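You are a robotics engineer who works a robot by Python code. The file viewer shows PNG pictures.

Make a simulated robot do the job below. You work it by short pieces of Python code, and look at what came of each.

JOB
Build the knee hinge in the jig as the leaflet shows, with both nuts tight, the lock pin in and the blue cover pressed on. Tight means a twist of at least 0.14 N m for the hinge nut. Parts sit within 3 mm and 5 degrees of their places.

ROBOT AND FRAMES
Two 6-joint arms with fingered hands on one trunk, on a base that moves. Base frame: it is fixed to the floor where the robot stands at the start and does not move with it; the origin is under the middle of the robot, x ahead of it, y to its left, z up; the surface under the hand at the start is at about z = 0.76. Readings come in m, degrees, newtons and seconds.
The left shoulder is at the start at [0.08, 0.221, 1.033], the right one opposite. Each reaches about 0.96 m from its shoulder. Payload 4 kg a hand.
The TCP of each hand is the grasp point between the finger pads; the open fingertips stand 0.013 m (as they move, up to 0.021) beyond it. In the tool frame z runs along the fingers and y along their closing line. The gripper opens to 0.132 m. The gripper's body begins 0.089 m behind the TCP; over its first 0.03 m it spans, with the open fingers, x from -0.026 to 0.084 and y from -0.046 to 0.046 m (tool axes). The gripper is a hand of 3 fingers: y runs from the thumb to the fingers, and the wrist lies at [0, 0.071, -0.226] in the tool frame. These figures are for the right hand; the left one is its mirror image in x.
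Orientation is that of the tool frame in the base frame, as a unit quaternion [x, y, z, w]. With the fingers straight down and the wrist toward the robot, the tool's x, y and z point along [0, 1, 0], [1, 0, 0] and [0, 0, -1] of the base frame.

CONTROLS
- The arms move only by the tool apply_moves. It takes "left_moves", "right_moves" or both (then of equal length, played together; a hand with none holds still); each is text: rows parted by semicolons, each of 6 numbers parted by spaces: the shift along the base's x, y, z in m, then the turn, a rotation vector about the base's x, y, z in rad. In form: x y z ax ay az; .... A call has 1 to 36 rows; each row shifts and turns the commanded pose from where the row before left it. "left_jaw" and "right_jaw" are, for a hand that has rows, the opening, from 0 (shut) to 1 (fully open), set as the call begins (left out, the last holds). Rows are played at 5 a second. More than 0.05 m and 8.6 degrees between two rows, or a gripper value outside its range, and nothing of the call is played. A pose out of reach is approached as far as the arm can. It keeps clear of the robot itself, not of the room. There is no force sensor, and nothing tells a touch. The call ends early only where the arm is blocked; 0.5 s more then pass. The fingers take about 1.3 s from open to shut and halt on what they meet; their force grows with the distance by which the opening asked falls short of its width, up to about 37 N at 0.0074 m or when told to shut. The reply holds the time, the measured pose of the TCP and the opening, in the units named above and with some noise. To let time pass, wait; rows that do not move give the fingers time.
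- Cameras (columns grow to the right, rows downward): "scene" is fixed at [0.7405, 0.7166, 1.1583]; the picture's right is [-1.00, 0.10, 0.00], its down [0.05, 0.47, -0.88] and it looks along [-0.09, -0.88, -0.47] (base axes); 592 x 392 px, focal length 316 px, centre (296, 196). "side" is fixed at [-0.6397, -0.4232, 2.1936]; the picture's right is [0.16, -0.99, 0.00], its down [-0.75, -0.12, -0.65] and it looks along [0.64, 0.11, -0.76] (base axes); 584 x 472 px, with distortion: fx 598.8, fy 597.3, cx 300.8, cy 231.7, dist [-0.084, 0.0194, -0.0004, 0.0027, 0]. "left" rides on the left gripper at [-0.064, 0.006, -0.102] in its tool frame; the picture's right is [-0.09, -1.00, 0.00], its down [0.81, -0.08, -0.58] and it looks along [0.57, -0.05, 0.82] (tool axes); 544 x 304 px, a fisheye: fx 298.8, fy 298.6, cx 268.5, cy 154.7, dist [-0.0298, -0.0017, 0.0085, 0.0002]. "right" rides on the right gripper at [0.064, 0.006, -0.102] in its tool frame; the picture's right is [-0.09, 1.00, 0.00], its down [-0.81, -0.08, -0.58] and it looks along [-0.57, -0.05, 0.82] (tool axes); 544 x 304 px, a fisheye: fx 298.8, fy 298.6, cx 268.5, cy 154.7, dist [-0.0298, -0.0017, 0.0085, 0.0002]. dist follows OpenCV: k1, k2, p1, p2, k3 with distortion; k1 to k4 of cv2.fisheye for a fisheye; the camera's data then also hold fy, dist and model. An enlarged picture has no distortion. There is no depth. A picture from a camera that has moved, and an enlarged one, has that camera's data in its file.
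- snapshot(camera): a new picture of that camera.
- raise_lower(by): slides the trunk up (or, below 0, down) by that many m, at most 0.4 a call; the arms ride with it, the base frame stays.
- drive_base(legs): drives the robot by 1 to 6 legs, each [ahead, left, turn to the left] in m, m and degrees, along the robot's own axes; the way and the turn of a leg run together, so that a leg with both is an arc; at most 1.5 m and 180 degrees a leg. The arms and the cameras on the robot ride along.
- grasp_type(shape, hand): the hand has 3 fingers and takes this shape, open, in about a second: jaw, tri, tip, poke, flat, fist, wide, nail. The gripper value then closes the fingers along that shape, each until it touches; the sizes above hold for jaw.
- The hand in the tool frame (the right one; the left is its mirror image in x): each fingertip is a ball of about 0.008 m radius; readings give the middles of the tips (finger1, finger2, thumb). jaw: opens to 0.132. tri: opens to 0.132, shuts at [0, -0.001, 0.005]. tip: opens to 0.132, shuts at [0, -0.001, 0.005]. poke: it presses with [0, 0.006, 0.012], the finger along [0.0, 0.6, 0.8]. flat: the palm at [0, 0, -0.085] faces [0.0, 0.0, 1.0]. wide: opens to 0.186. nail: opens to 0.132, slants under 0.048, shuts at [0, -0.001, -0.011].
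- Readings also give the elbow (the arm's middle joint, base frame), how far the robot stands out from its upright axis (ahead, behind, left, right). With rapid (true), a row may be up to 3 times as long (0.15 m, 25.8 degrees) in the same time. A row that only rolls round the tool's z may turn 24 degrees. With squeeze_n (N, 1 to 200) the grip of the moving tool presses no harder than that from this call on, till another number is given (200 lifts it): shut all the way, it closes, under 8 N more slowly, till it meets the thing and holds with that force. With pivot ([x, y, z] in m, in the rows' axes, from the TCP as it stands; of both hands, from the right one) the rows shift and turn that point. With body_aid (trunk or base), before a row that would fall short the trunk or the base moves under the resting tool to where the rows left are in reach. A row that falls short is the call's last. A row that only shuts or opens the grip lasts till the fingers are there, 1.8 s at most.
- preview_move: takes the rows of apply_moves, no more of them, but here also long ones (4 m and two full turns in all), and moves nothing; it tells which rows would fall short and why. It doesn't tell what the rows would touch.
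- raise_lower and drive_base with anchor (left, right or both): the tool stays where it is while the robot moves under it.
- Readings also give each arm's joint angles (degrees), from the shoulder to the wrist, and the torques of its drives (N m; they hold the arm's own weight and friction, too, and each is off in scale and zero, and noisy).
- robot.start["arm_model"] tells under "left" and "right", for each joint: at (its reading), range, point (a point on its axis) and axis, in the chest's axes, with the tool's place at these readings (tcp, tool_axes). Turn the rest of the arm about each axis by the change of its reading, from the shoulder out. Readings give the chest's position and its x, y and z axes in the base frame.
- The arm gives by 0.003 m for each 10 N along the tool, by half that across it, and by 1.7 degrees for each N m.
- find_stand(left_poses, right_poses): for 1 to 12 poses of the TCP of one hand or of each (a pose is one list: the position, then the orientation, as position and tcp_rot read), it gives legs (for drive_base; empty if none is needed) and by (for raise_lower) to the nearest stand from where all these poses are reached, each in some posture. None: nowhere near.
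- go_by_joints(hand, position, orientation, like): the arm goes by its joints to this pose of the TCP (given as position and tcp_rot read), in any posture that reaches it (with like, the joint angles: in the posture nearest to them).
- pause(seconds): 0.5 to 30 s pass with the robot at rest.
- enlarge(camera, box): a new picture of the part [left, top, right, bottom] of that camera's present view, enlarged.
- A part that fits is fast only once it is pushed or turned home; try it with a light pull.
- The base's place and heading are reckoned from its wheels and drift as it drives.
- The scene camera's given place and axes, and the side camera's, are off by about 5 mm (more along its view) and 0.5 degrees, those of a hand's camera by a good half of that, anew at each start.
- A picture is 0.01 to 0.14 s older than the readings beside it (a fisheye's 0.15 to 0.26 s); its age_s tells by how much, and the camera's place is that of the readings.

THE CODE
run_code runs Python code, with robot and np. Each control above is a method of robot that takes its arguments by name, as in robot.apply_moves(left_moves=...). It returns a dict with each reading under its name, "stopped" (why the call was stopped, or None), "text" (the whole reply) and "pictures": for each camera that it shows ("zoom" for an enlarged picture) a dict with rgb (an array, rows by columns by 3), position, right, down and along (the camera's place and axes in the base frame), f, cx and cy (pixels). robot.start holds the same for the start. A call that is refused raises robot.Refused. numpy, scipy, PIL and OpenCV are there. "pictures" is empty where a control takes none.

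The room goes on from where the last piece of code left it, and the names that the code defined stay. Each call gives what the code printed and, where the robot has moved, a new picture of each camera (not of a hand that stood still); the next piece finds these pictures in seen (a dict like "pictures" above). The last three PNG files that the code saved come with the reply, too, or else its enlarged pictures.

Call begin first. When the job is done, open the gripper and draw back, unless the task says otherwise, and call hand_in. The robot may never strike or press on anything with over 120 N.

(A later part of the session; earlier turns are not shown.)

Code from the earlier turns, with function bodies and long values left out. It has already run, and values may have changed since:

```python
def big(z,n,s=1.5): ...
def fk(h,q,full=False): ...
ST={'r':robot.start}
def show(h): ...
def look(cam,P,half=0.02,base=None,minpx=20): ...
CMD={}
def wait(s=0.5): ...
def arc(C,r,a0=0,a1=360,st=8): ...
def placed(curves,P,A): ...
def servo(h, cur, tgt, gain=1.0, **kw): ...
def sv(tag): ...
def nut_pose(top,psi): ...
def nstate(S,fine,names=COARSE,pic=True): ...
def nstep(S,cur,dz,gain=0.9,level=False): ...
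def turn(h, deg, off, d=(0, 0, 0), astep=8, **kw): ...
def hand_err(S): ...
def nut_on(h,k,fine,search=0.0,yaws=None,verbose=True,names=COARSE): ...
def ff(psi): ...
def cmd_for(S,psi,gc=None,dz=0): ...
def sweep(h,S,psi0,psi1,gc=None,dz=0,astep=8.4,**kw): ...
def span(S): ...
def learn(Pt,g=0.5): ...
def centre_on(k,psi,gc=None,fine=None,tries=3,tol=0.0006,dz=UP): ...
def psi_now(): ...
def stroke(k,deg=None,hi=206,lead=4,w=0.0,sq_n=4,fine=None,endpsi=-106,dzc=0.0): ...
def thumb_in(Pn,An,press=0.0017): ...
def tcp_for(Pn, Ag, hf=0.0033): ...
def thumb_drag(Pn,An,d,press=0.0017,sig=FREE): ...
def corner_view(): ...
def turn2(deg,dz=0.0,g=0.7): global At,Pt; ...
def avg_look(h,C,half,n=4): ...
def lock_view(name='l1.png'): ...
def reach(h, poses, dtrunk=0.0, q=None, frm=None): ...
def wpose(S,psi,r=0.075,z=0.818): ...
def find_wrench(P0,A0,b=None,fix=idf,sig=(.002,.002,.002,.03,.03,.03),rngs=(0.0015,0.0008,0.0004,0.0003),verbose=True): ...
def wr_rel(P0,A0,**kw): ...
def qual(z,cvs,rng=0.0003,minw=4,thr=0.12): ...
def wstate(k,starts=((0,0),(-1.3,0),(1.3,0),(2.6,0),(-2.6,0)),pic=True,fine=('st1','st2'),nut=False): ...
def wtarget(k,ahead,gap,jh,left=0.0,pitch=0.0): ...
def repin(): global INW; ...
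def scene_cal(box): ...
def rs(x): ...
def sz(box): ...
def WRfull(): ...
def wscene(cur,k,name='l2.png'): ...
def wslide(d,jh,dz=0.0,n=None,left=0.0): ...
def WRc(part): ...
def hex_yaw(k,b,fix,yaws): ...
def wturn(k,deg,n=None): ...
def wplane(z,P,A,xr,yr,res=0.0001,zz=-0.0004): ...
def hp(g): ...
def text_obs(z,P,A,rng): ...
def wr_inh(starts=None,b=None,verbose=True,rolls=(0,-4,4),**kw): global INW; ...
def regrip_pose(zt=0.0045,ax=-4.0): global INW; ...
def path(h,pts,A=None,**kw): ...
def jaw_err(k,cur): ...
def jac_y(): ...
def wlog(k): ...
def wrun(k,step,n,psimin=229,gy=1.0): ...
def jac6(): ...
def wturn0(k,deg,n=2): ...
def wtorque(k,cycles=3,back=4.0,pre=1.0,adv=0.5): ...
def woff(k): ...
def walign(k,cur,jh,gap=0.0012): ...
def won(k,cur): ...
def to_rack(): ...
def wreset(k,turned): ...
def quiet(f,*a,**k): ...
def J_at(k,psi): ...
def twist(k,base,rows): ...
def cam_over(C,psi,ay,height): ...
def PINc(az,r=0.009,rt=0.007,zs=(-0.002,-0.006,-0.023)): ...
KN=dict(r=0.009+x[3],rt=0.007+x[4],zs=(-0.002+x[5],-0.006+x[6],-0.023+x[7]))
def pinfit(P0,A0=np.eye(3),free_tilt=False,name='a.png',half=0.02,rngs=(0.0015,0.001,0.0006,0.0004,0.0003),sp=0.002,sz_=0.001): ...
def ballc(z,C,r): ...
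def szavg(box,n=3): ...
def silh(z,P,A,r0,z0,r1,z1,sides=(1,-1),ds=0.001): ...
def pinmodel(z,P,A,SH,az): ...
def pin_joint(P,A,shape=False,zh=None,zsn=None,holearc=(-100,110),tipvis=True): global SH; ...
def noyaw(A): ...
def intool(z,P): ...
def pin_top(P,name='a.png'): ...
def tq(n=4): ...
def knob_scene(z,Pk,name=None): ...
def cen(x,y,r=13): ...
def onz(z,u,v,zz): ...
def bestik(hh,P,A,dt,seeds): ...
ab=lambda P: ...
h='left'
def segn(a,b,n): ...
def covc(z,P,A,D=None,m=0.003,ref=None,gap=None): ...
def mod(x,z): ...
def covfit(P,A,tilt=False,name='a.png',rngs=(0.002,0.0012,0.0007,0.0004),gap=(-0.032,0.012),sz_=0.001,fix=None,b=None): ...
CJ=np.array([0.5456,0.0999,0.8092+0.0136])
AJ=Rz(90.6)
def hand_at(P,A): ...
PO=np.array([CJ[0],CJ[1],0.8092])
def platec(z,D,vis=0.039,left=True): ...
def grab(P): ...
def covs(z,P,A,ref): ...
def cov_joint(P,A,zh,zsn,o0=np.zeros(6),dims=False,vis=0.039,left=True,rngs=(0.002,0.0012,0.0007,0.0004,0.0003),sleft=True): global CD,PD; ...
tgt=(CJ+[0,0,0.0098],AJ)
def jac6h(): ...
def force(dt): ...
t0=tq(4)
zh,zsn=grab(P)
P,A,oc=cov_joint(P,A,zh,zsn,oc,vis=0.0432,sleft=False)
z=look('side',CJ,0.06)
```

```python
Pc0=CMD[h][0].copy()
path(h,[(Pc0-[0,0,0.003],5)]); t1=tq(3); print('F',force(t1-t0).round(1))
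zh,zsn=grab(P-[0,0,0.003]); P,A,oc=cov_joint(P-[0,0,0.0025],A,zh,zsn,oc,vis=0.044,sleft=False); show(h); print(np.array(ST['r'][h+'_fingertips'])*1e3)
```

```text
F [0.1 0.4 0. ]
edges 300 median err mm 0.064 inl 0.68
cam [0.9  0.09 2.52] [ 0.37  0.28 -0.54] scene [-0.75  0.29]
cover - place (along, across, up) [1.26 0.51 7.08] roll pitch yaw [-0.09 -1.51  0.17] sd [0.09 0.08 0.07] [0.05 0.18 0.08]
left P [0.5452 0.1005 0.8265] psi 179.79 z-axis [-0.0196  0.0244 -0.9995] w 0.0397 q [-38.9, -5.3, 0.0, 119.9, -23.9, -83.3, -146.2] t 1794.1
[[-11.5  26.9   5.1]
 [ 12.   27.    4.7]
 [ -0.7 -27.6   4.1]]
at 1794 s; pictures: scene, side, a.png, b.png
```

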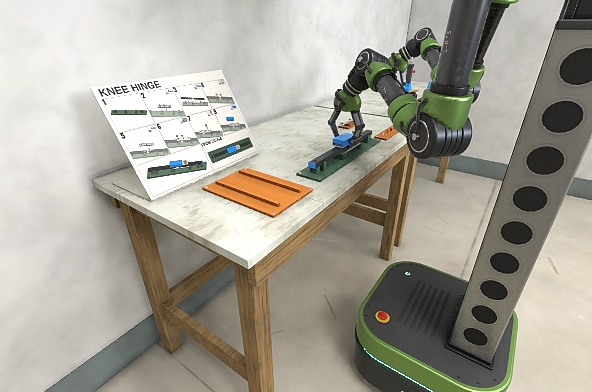

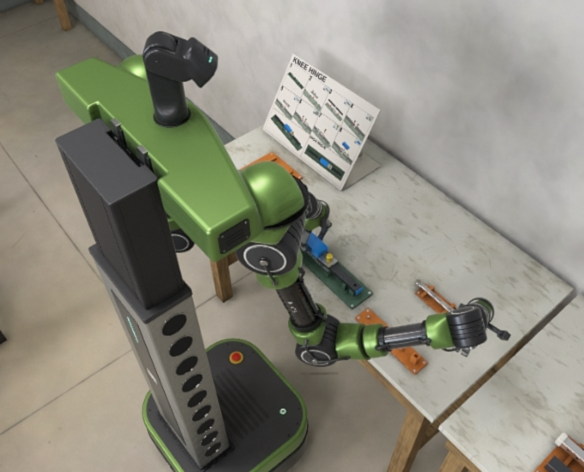

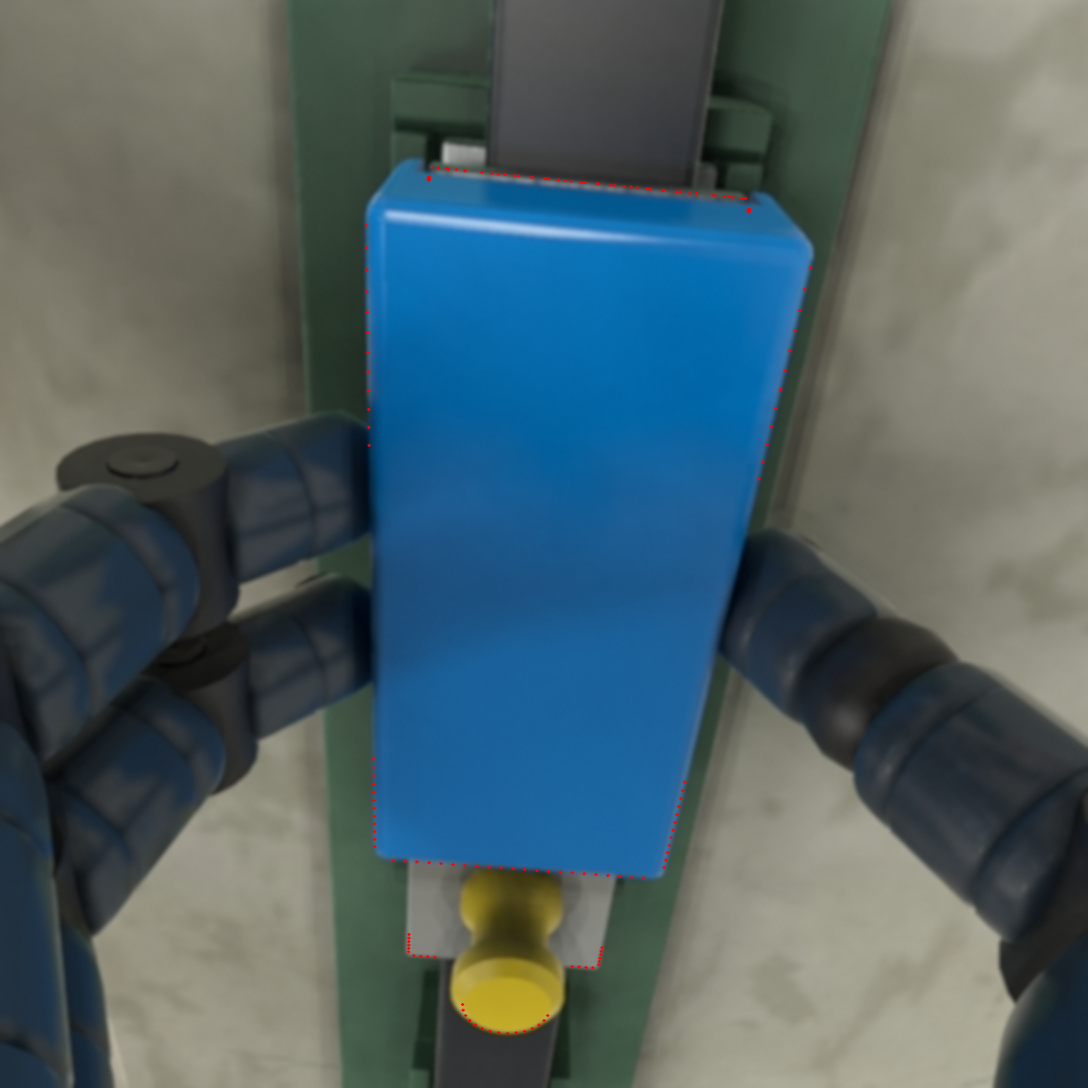

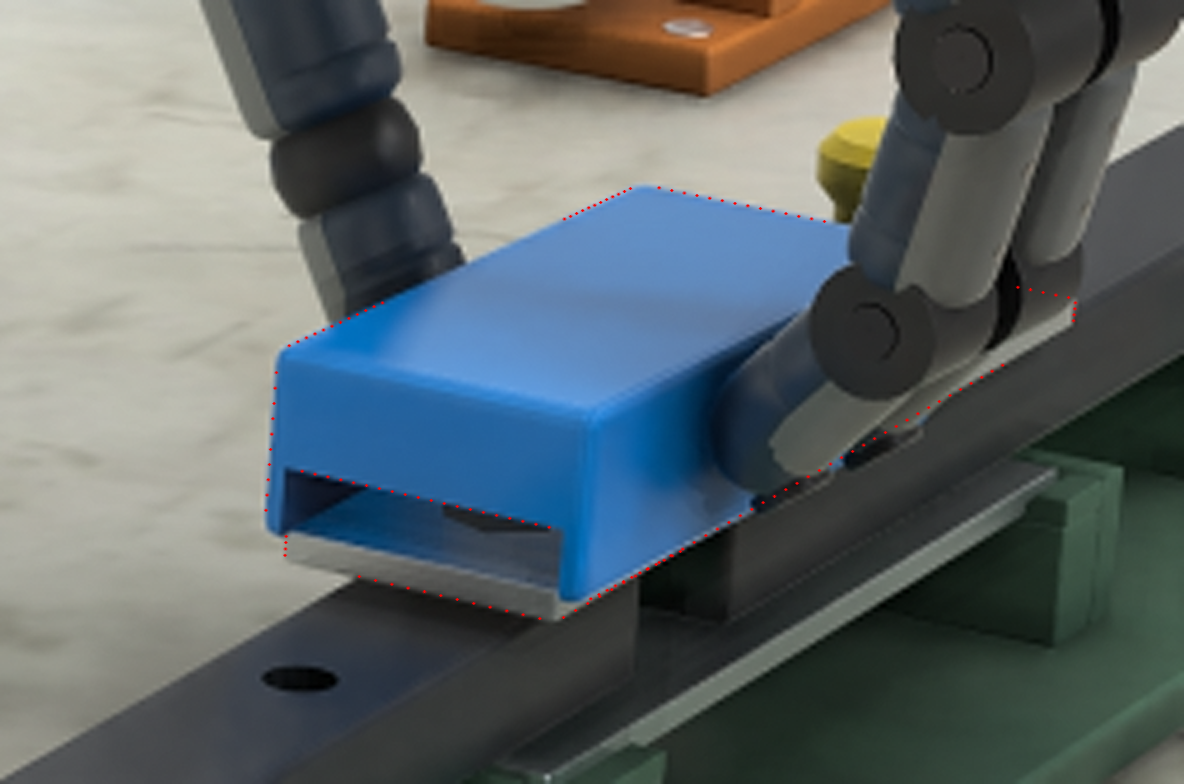

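```python
tgt=(CJ+[0,0,0.0048]+AJ@[0,0.0002,0],AJ); servo(h,(P,A),tgt); t1=tq(3); print('F',force(t1-t0).round(1))
zh,zsn=grab(tgt[0]); P,A,oc=cov_joint(*tgt,zh,zsn,oc,vis=0.044,sleft=False); show(h); print(np.array(ST['r'][h+'_fingertips'])*1e3)
```

```text
F [-0.1 -0.   0.5]
edges 290 median err mm 0.055 inl 0.70
cam [0.5  0.81 1.65] [ 0.41  0.31 -0.48] scene [-0.74  0.07]
cover - place (along, across, up) [-0.46  0.22  4.71] roll pitch yaw [-0.21  0.21 -0.05] sd [0.08 0.08 0.08] [0.05 0.17 0.07]
left P [0.5468 0.0993 0.8241] psi 179.93 z-axis [-0.0116 -0.0013 -0.9999] w 0.0397 q [-38.4, -5.9, 0.0, 120.1, -23.0, -81.8, -145.6] t 1796.2
[[-11.5  26.9   5.1]
 [ 12.   27.    4.7]
 [ -0.7 -27.6   4.1]]
at 1796 s; pictures: scene, side, a.png, b.png
```

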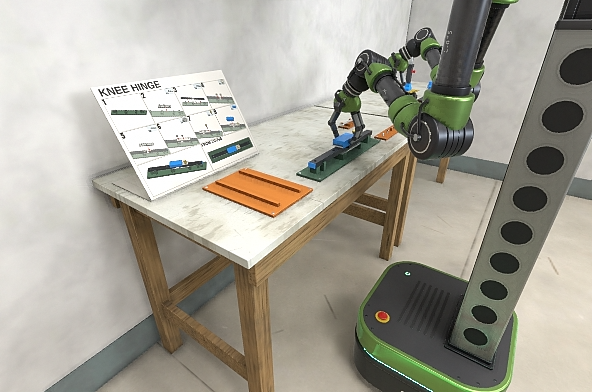

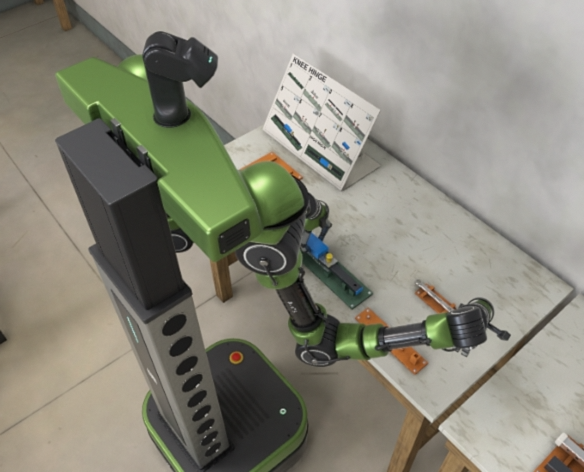

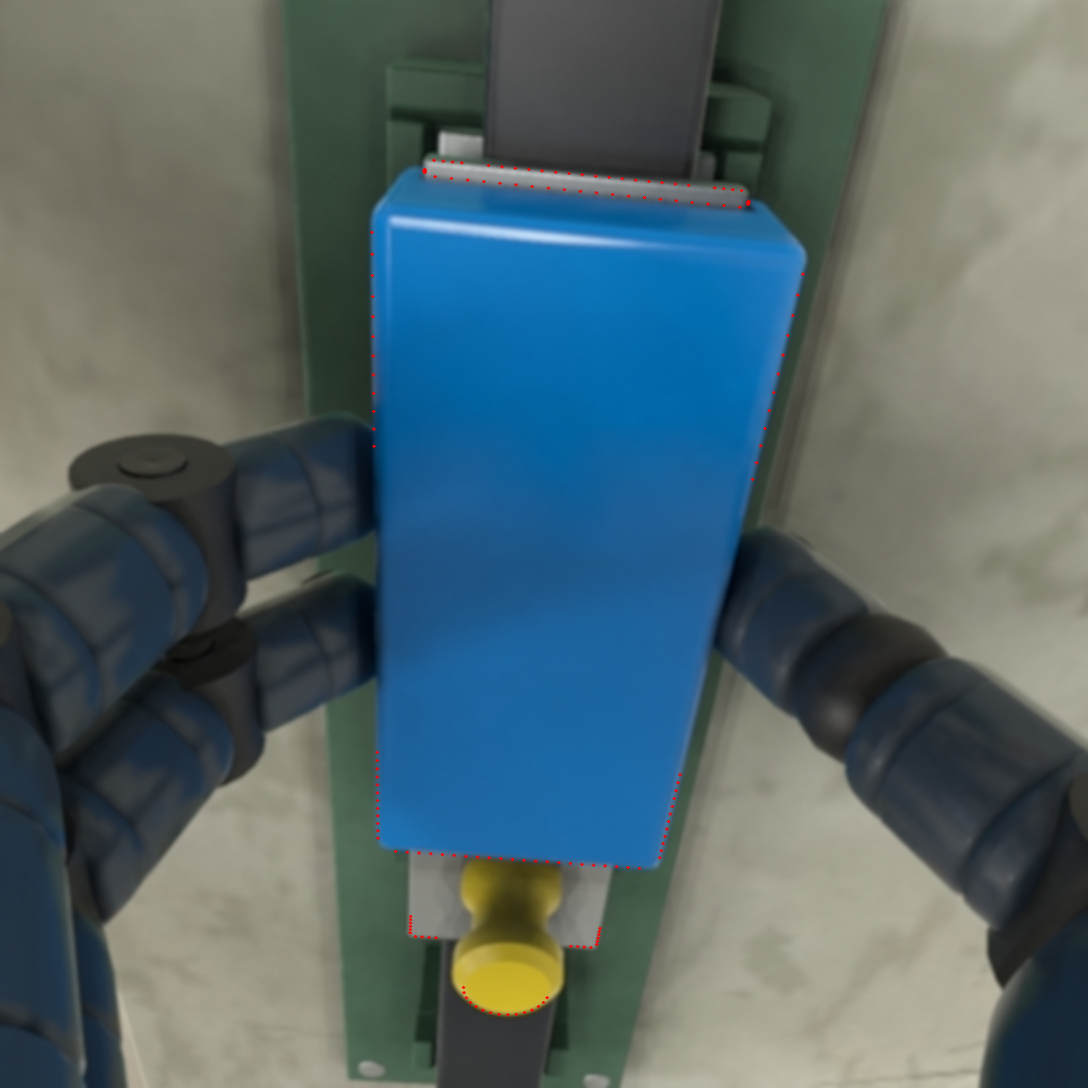

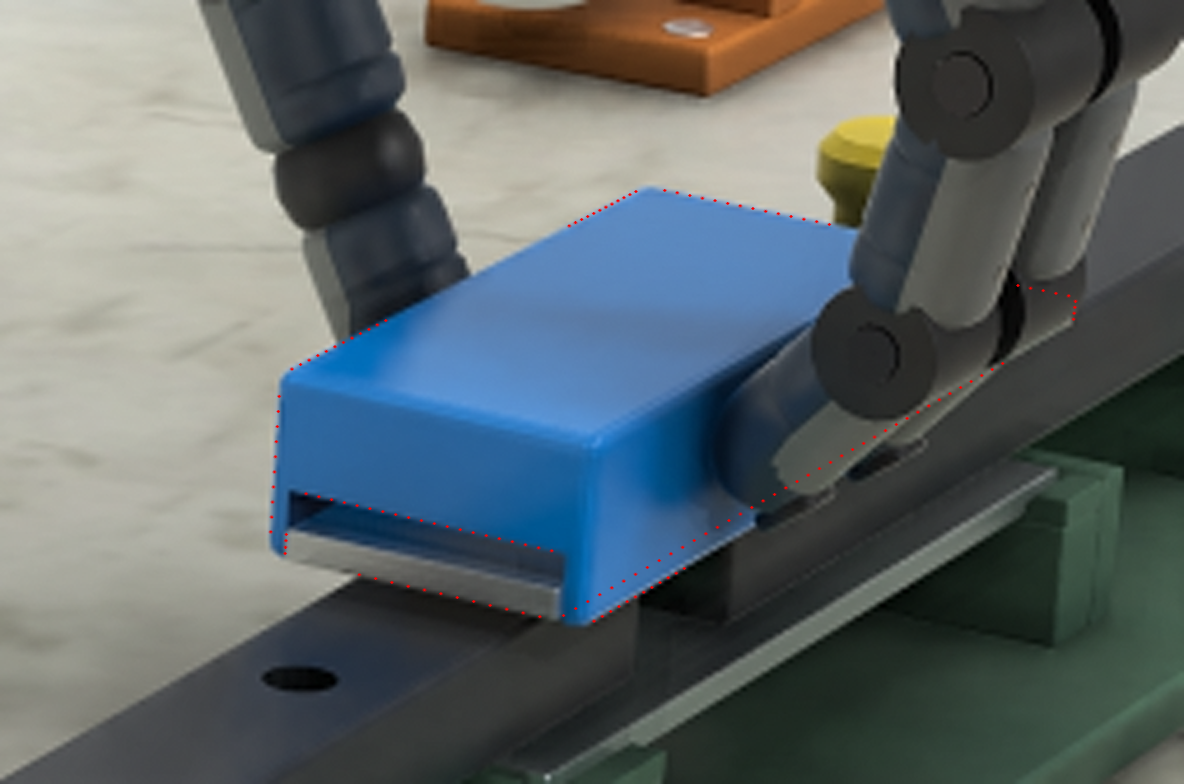

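```python
def platec(z,D,vis=0.039,left=True):
    a1,a2,w,t=[D[k] for k in('a1','a2','w','t')]; cv=[]
    if z['cam']=='scene':
        cv+=[segn((a1,-w+0.010,-t),(a1,w-0.002,-t),16)]
    else:
        if left: cv+=[segn((a1,-w+0.001,0),(a1,-w+0.004,0),4),segn((a1,-0.011,0),(a1,0.011,0),16),segn((a1,w-0.004,0),(a1,w-0.001,0),4)]
        cv+=[segn((a2+0.001,s*w,0),(a2+0.022,s*w,0),14) for s in(1,-1)]+[segn((a2,s*0.013,0),(a2,s*(w-0.001),0),4) for s in(1,-1)]
        cv+=[arc((-0.0721,0,0.0221),KN['rt'],90,270,12)]
    return placed(cv,PO,AJ)
Pc0=CMD[h][0]+AJ@[0.0003,0,0]
path(h,[(Pc0-[0,0,0.003],5)]); t1=tq(3); print('F',force(t1-t0).round(1))
zh,zsn=grab(P-[0,0,0.003]); P,A,oc=cov_joint(P-[0,0,0.002],A,zh,zsn,oc); show(h); print(np.array(ST['r'][h+'_fingertips'])*1e3)
```

```text
F [-0.1  0.5 -0. ]
edges 260 median err mm 0.033 inl 0.77
cam [1.33 0.51 2.13] [ 0.29  0.41 -0.39] scene [0.08 0.44]
cover - place (along, across, up) [0.75 0.3  2.73] roll pitch yaw [-0.05 -0.04  0.12] sd [0.17 0.07 0.08] [0.05 0.17 0.11]
left P [0.5466 0.0983 0.8217] psi 179.93 z-axis [-0.0116 -0.0013 -0.9999] w 0.0397 q [-38.5, -6.0, 0.0, 119.7, -23.1, -81.4, -145.3] t 1799.2
[[-11.5  26.9   5.1]
 [ 12.   27.    4.7]
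 [ -0.7 -27.6   4.1]]
at 1799 s; pictures: scene, side, a.png, b.png
```

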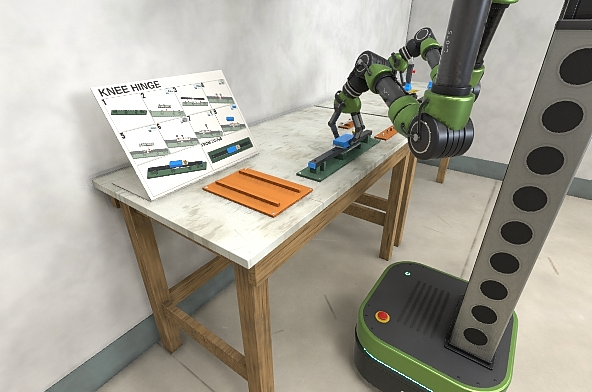

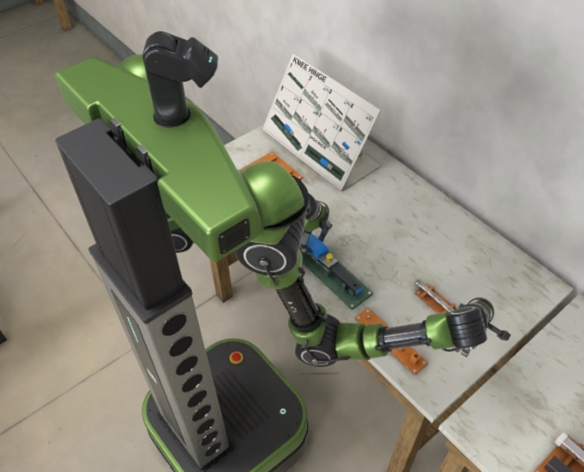

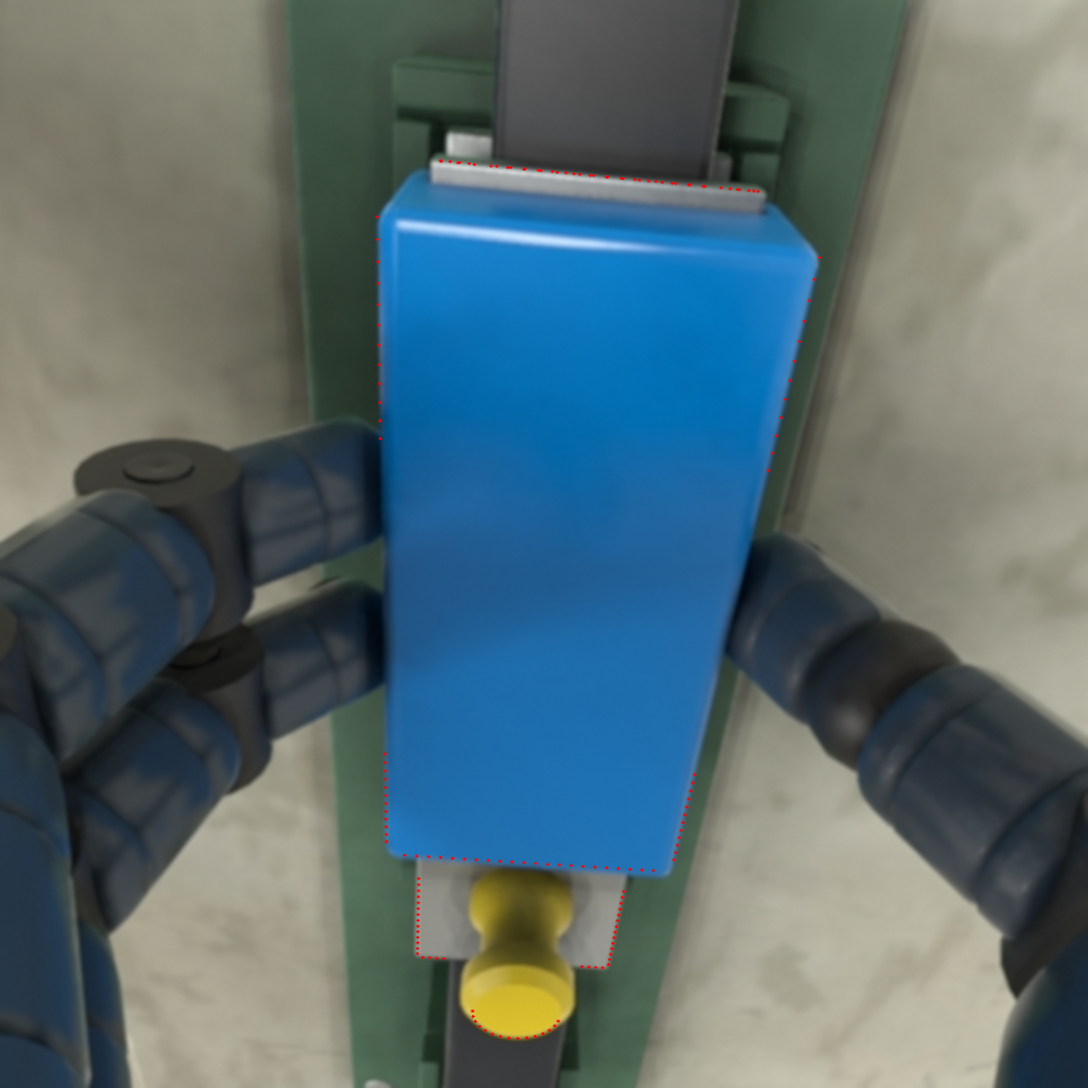

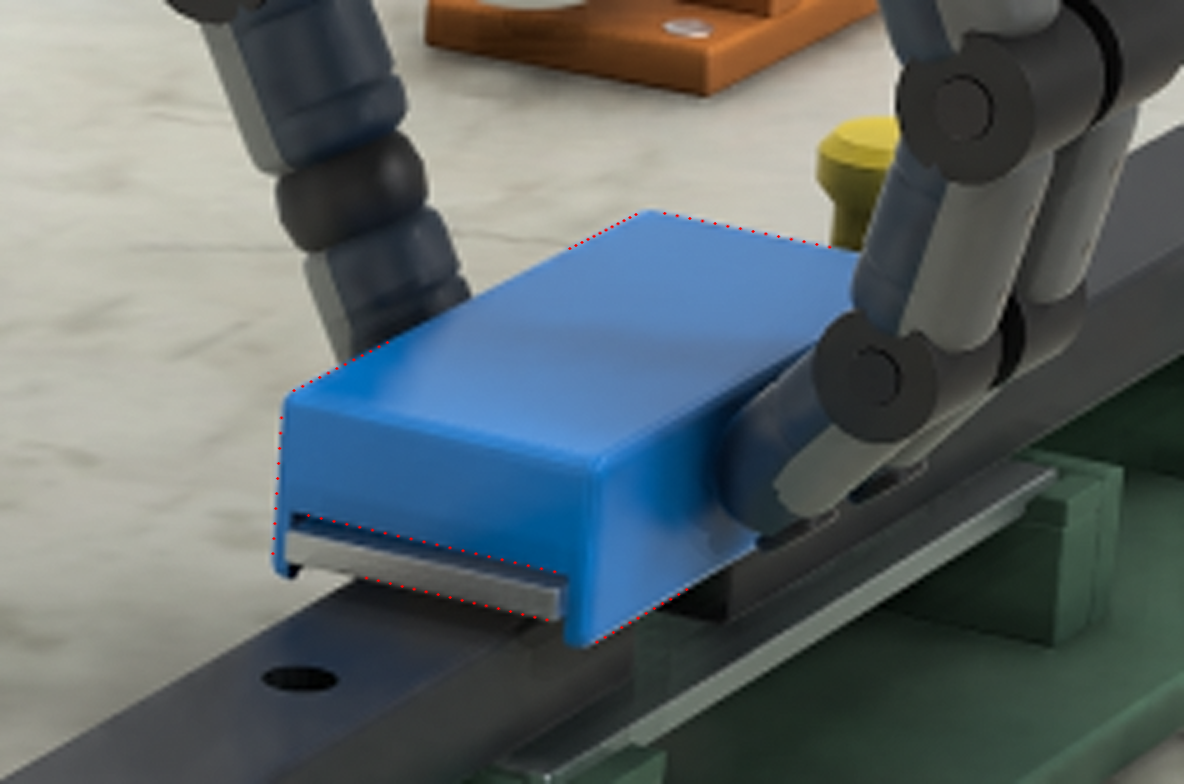

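```python
P,A,oc=cov_joint(CJ+AJ@[-0.0012,0.0002,0.0025],A,zh,zsn,np.array([0.0013,0.0008,0.002,0.005,0.006,-0.007]),rngs=(0.0009,0.0006,0.0004,0.0003))
z=avg_look(h,CJ+AJ@[0.045,0,-0.01],0.022,n=4); z['rgb']=z['rgb'].astype(np.uint8); big(z,'c.png',2)
```

```text
edges 260 median err mm 0.042 inl 0.77
cam [1.11 0.6  2.48] [ 0.56  0.41 -0.24] scene [-0.58  0.28]
cover - place (along, across, up) [-1.41 -0.01  1.89] roll pitch yaw [-0.27 -0.03  0.05] sd [0.17 0.07 0.08] [0.05 0.17 0.1 ]
at 1799 s; pictures: a.png, b.png, c.png
```

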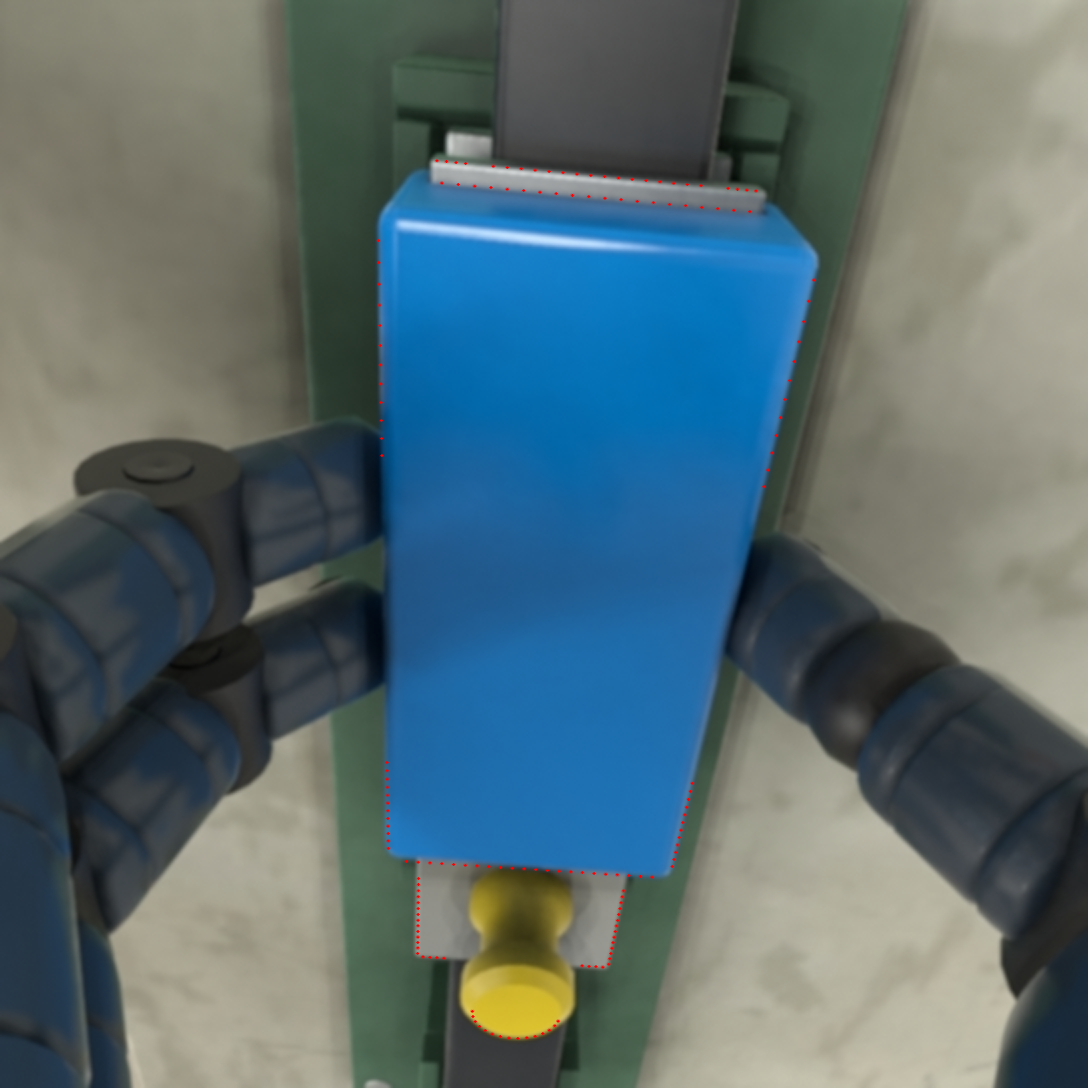

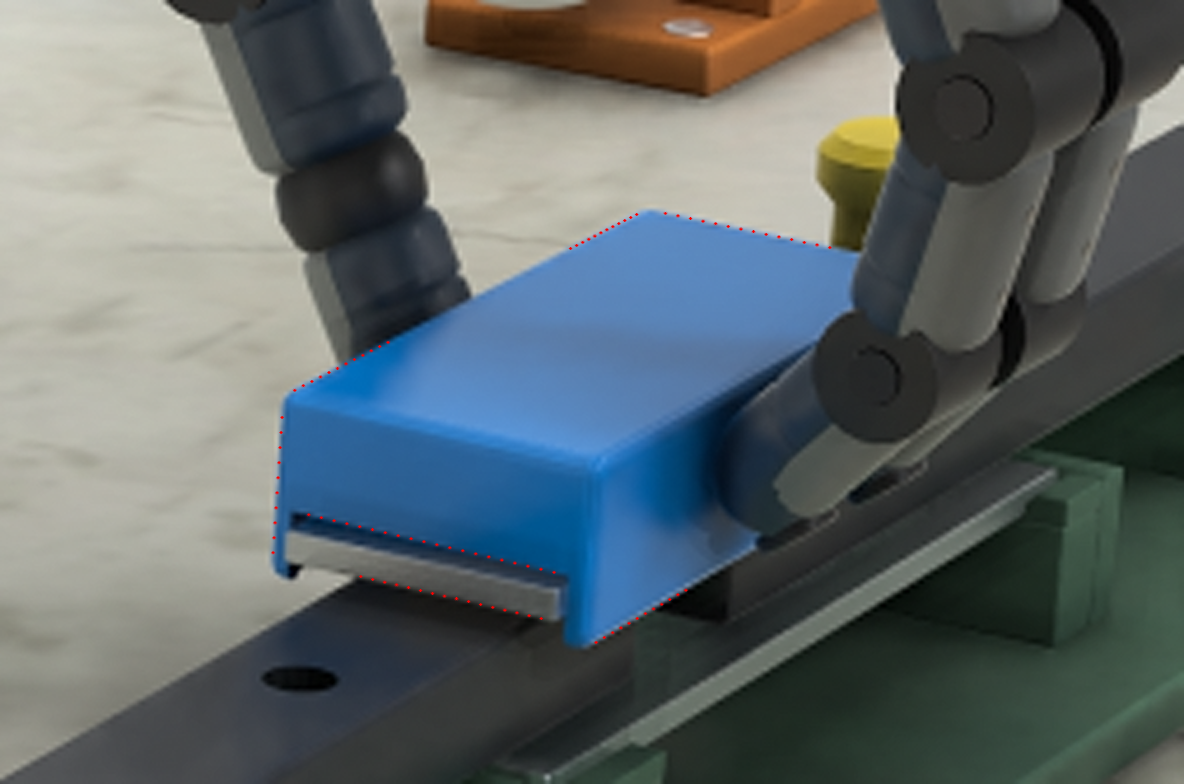

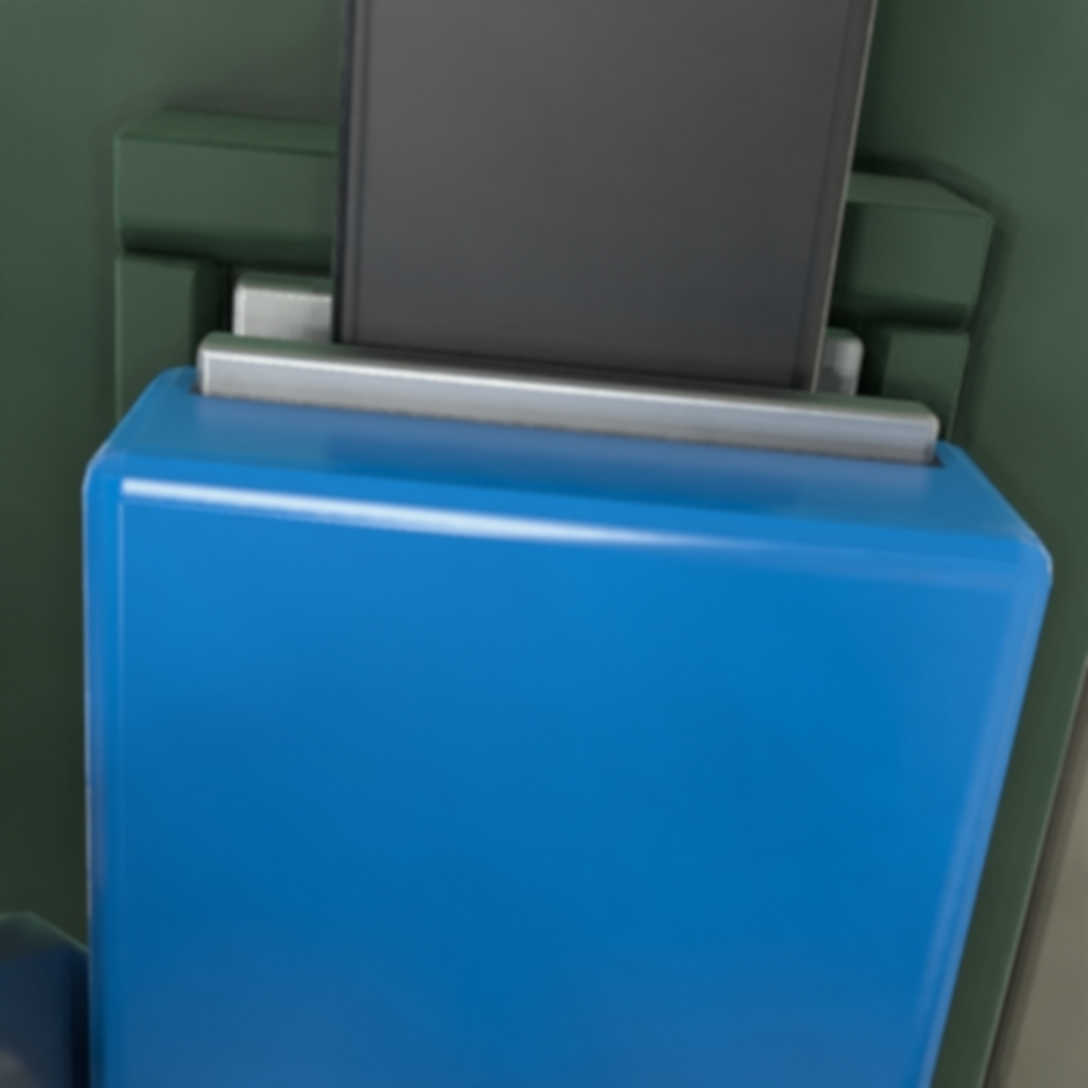

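```python
def strip(name='c.png'):
    z=avg_look(h,CJ+AJ@[0.045,0,-0.01],0.022,n=3); z['rgb']=z['rgb'].astype(np.uint8); big(z,name,2); return z
st=AJ@[0.0013,0,-0.0008]
path(h,[(CMD[h][0]+st,3)]); t1=tq(3); print('F',force(t1-t0).round(1))
zh,zsn=grab(P+st); P,A,oc=cov_joint(P+st,A,zh,zsn,oc,rngs=(0.001,0.0006,0.0004,0.0003)); show(h); z=strip()
```

```text
F [-0.  -0.3  0.4]
edges 260 median err mm 0.041 inl 0.74
cam [1.96 0.47 1.67] [ 0.69  0.43 -0.26] scene [-0.44  0.15]
cover - place (along, across, up) [ 0.5  -0.1   0.82] roll pitch yaw [-0.06  0.07 -0.01] sd [0.17 0.07 0.08] [0.07 0.19 0.1 ]
left P [0.5462 0.0993 0.8208] psi 179.93 z-axis [-0.0116 -0.0013 -0.9999] w 0.0397 q [-38.3, -6.2, 0.0, 119.6, -23.0, -81.1, -145.4] t 1801.6
at 1802 s; pictures: scene, side, a.png, b.png, c.png
```

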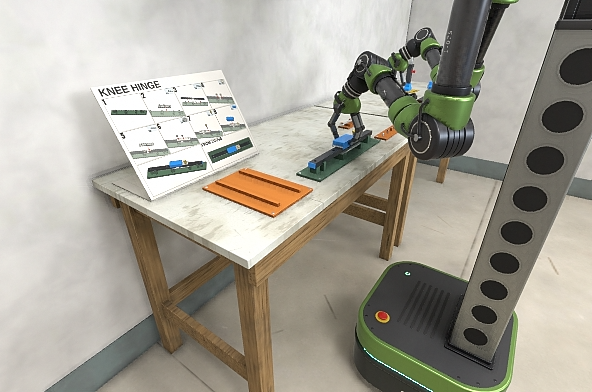

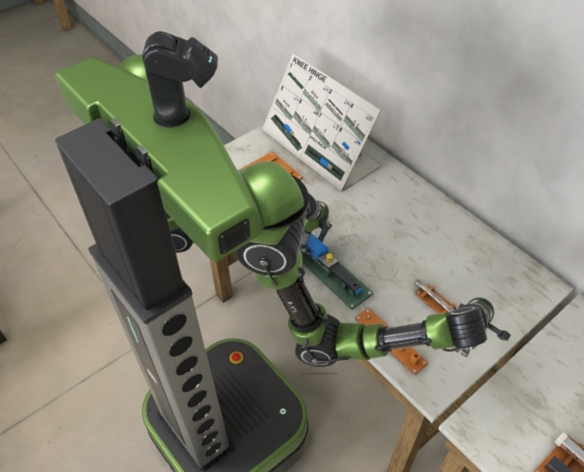

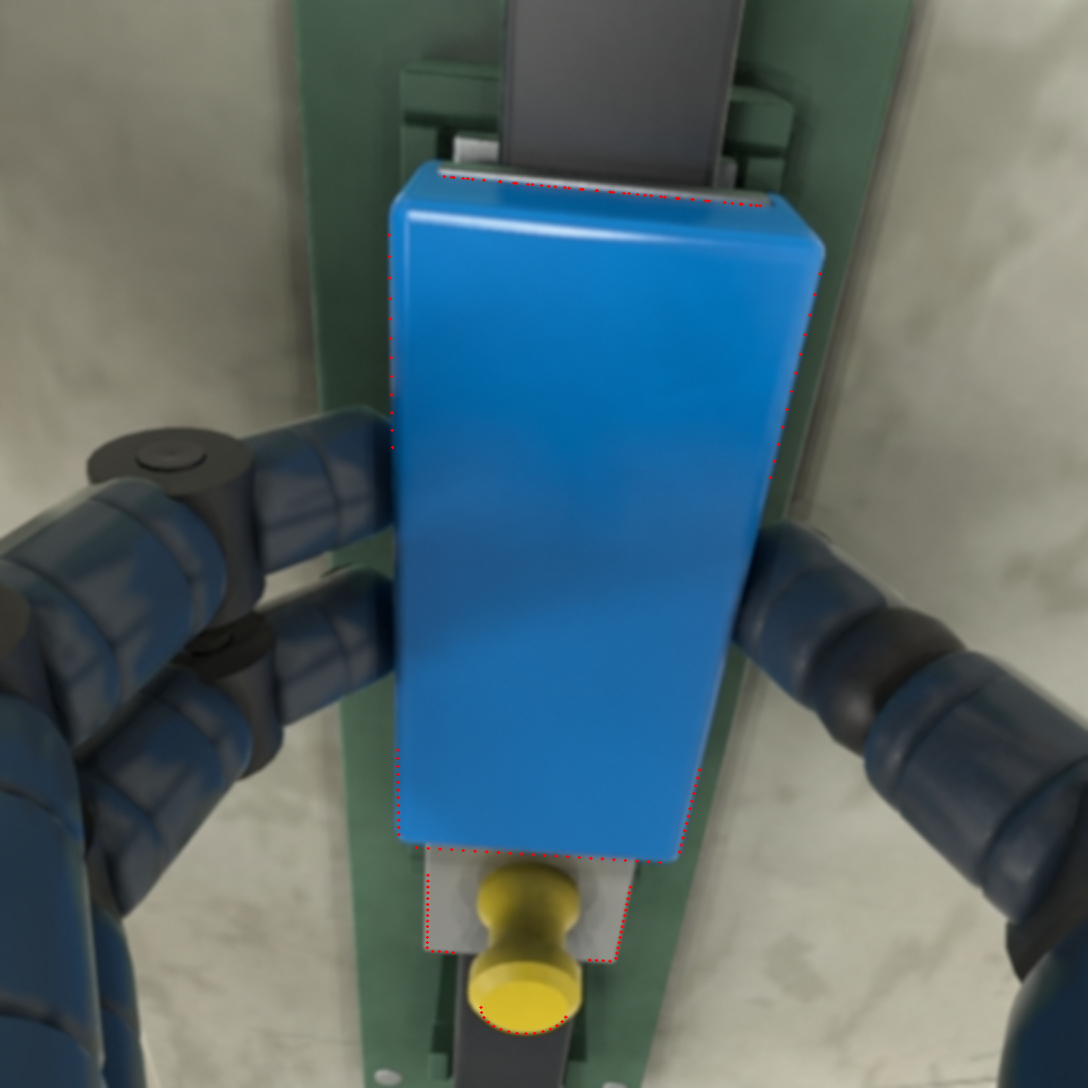

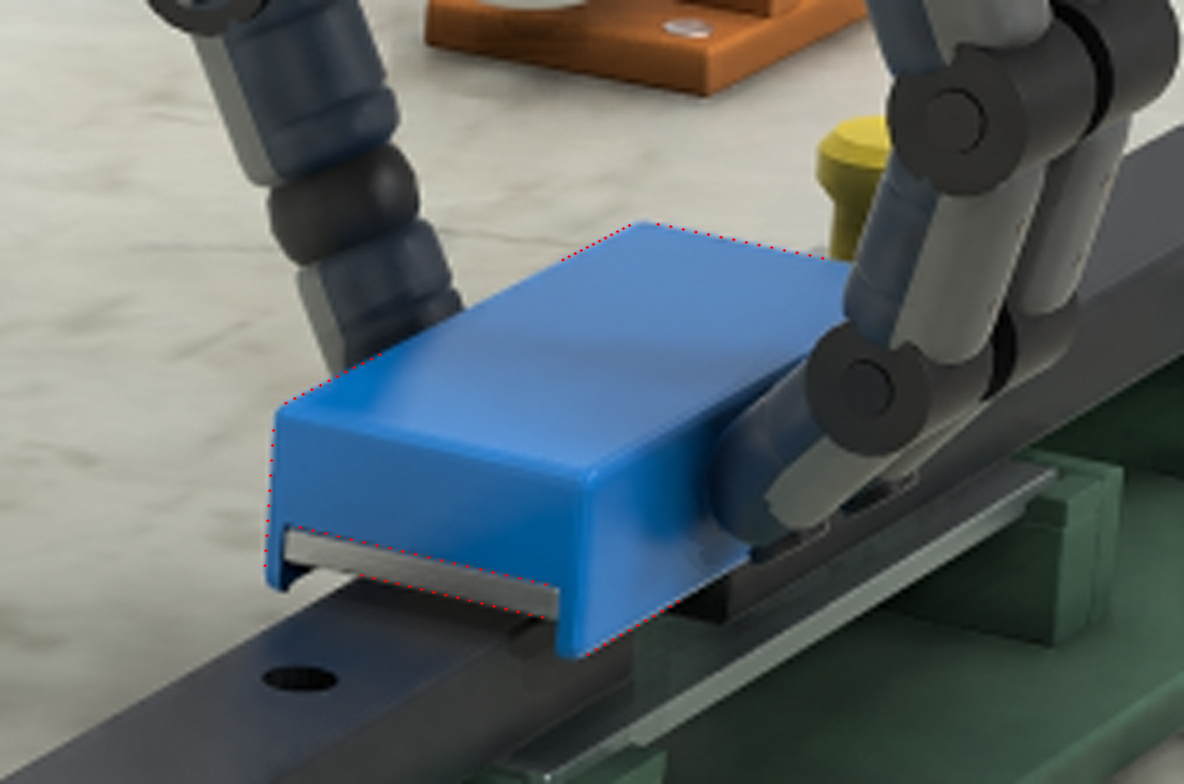

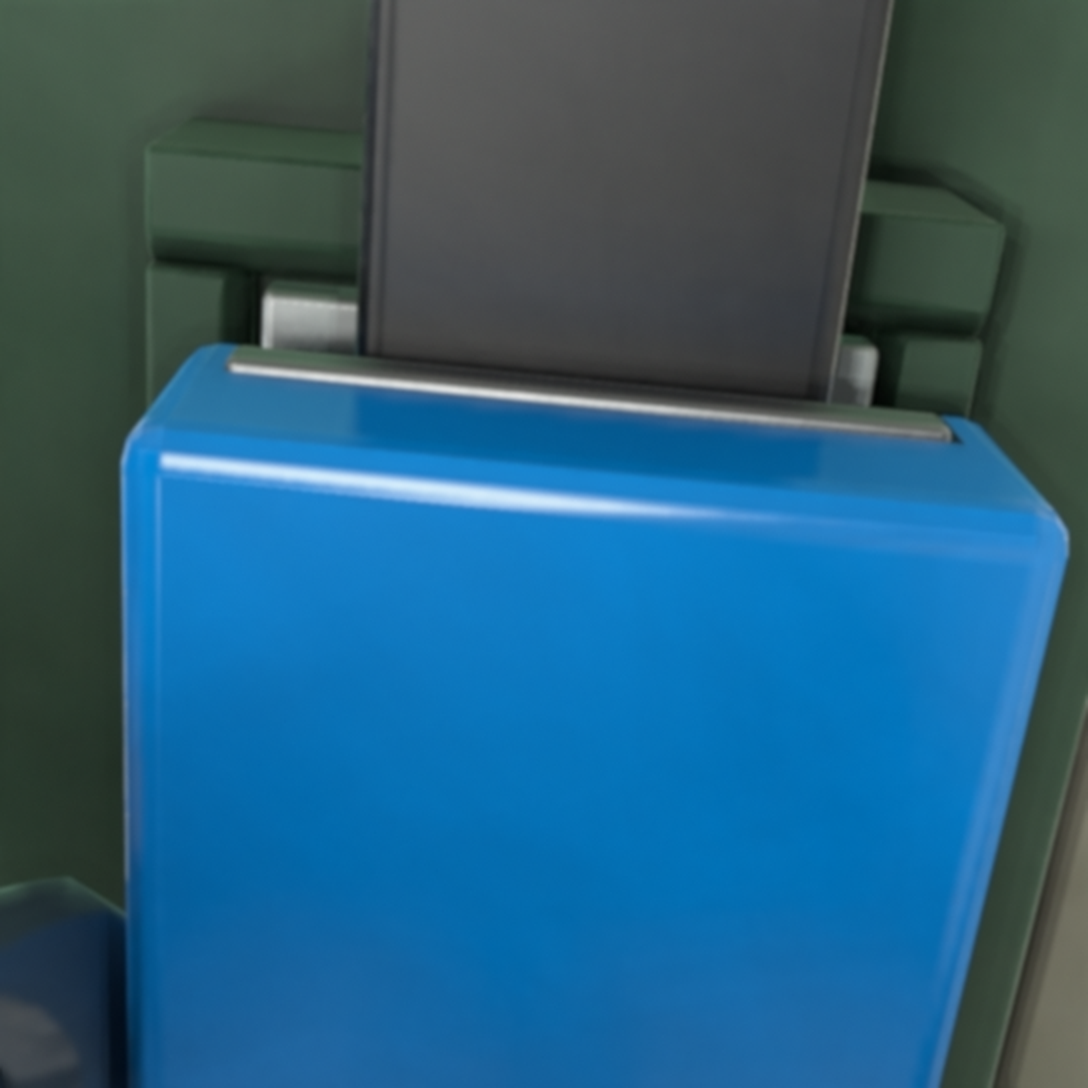

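```python
st=AJ@[-0.0002,0,-0.0025]
path(h,[(CMD[h][0]+st,5)]); t1=tq(3); print('F',force(t1-t0).round(1))
zh,zsn=grab(CJ); P,A,oc=cov_joint(CJ+AJ@[0.0002,0,0.0002],AJ,zh,zsn,oc,rngs=(0.001,0.0006,0.0004,0.0003)); show(h); z=strip(); print(np.array(ST['r'][h+'_fingertips'])*1e3)
```

```text
F [ 0.3 -0.9  3.4]
edges 260 median err mm 0.038 inl 0.76
cam [0.62 0.9  2.78] [ 0.76  0.43 -0.31] scene [-0.51  0.14]
cover - place (along, across, up) [ 0.48 -0.15  0.68] roll pitch yaw [0.35 0.05 0.04] sd [0.16 0.07 0.08] [0.06 0.19 0.1 ]
left P [0.5459 0.0985 0.8203] psi 179.93 z-axis [-0.0116 -0.0013 -0.9999] w 0.0396 q [-38.2, -6.1, 0.0, 119.5, -22.9, -81.0, -145.4] t 1804.2
[[-12.3  26.3   3.6]
 [ 12.   27.    4.7]
 [ -0.7 -27.6   4.1]]
at 1804 s; pictures: scene, side, a.png, b.png, c.png
```

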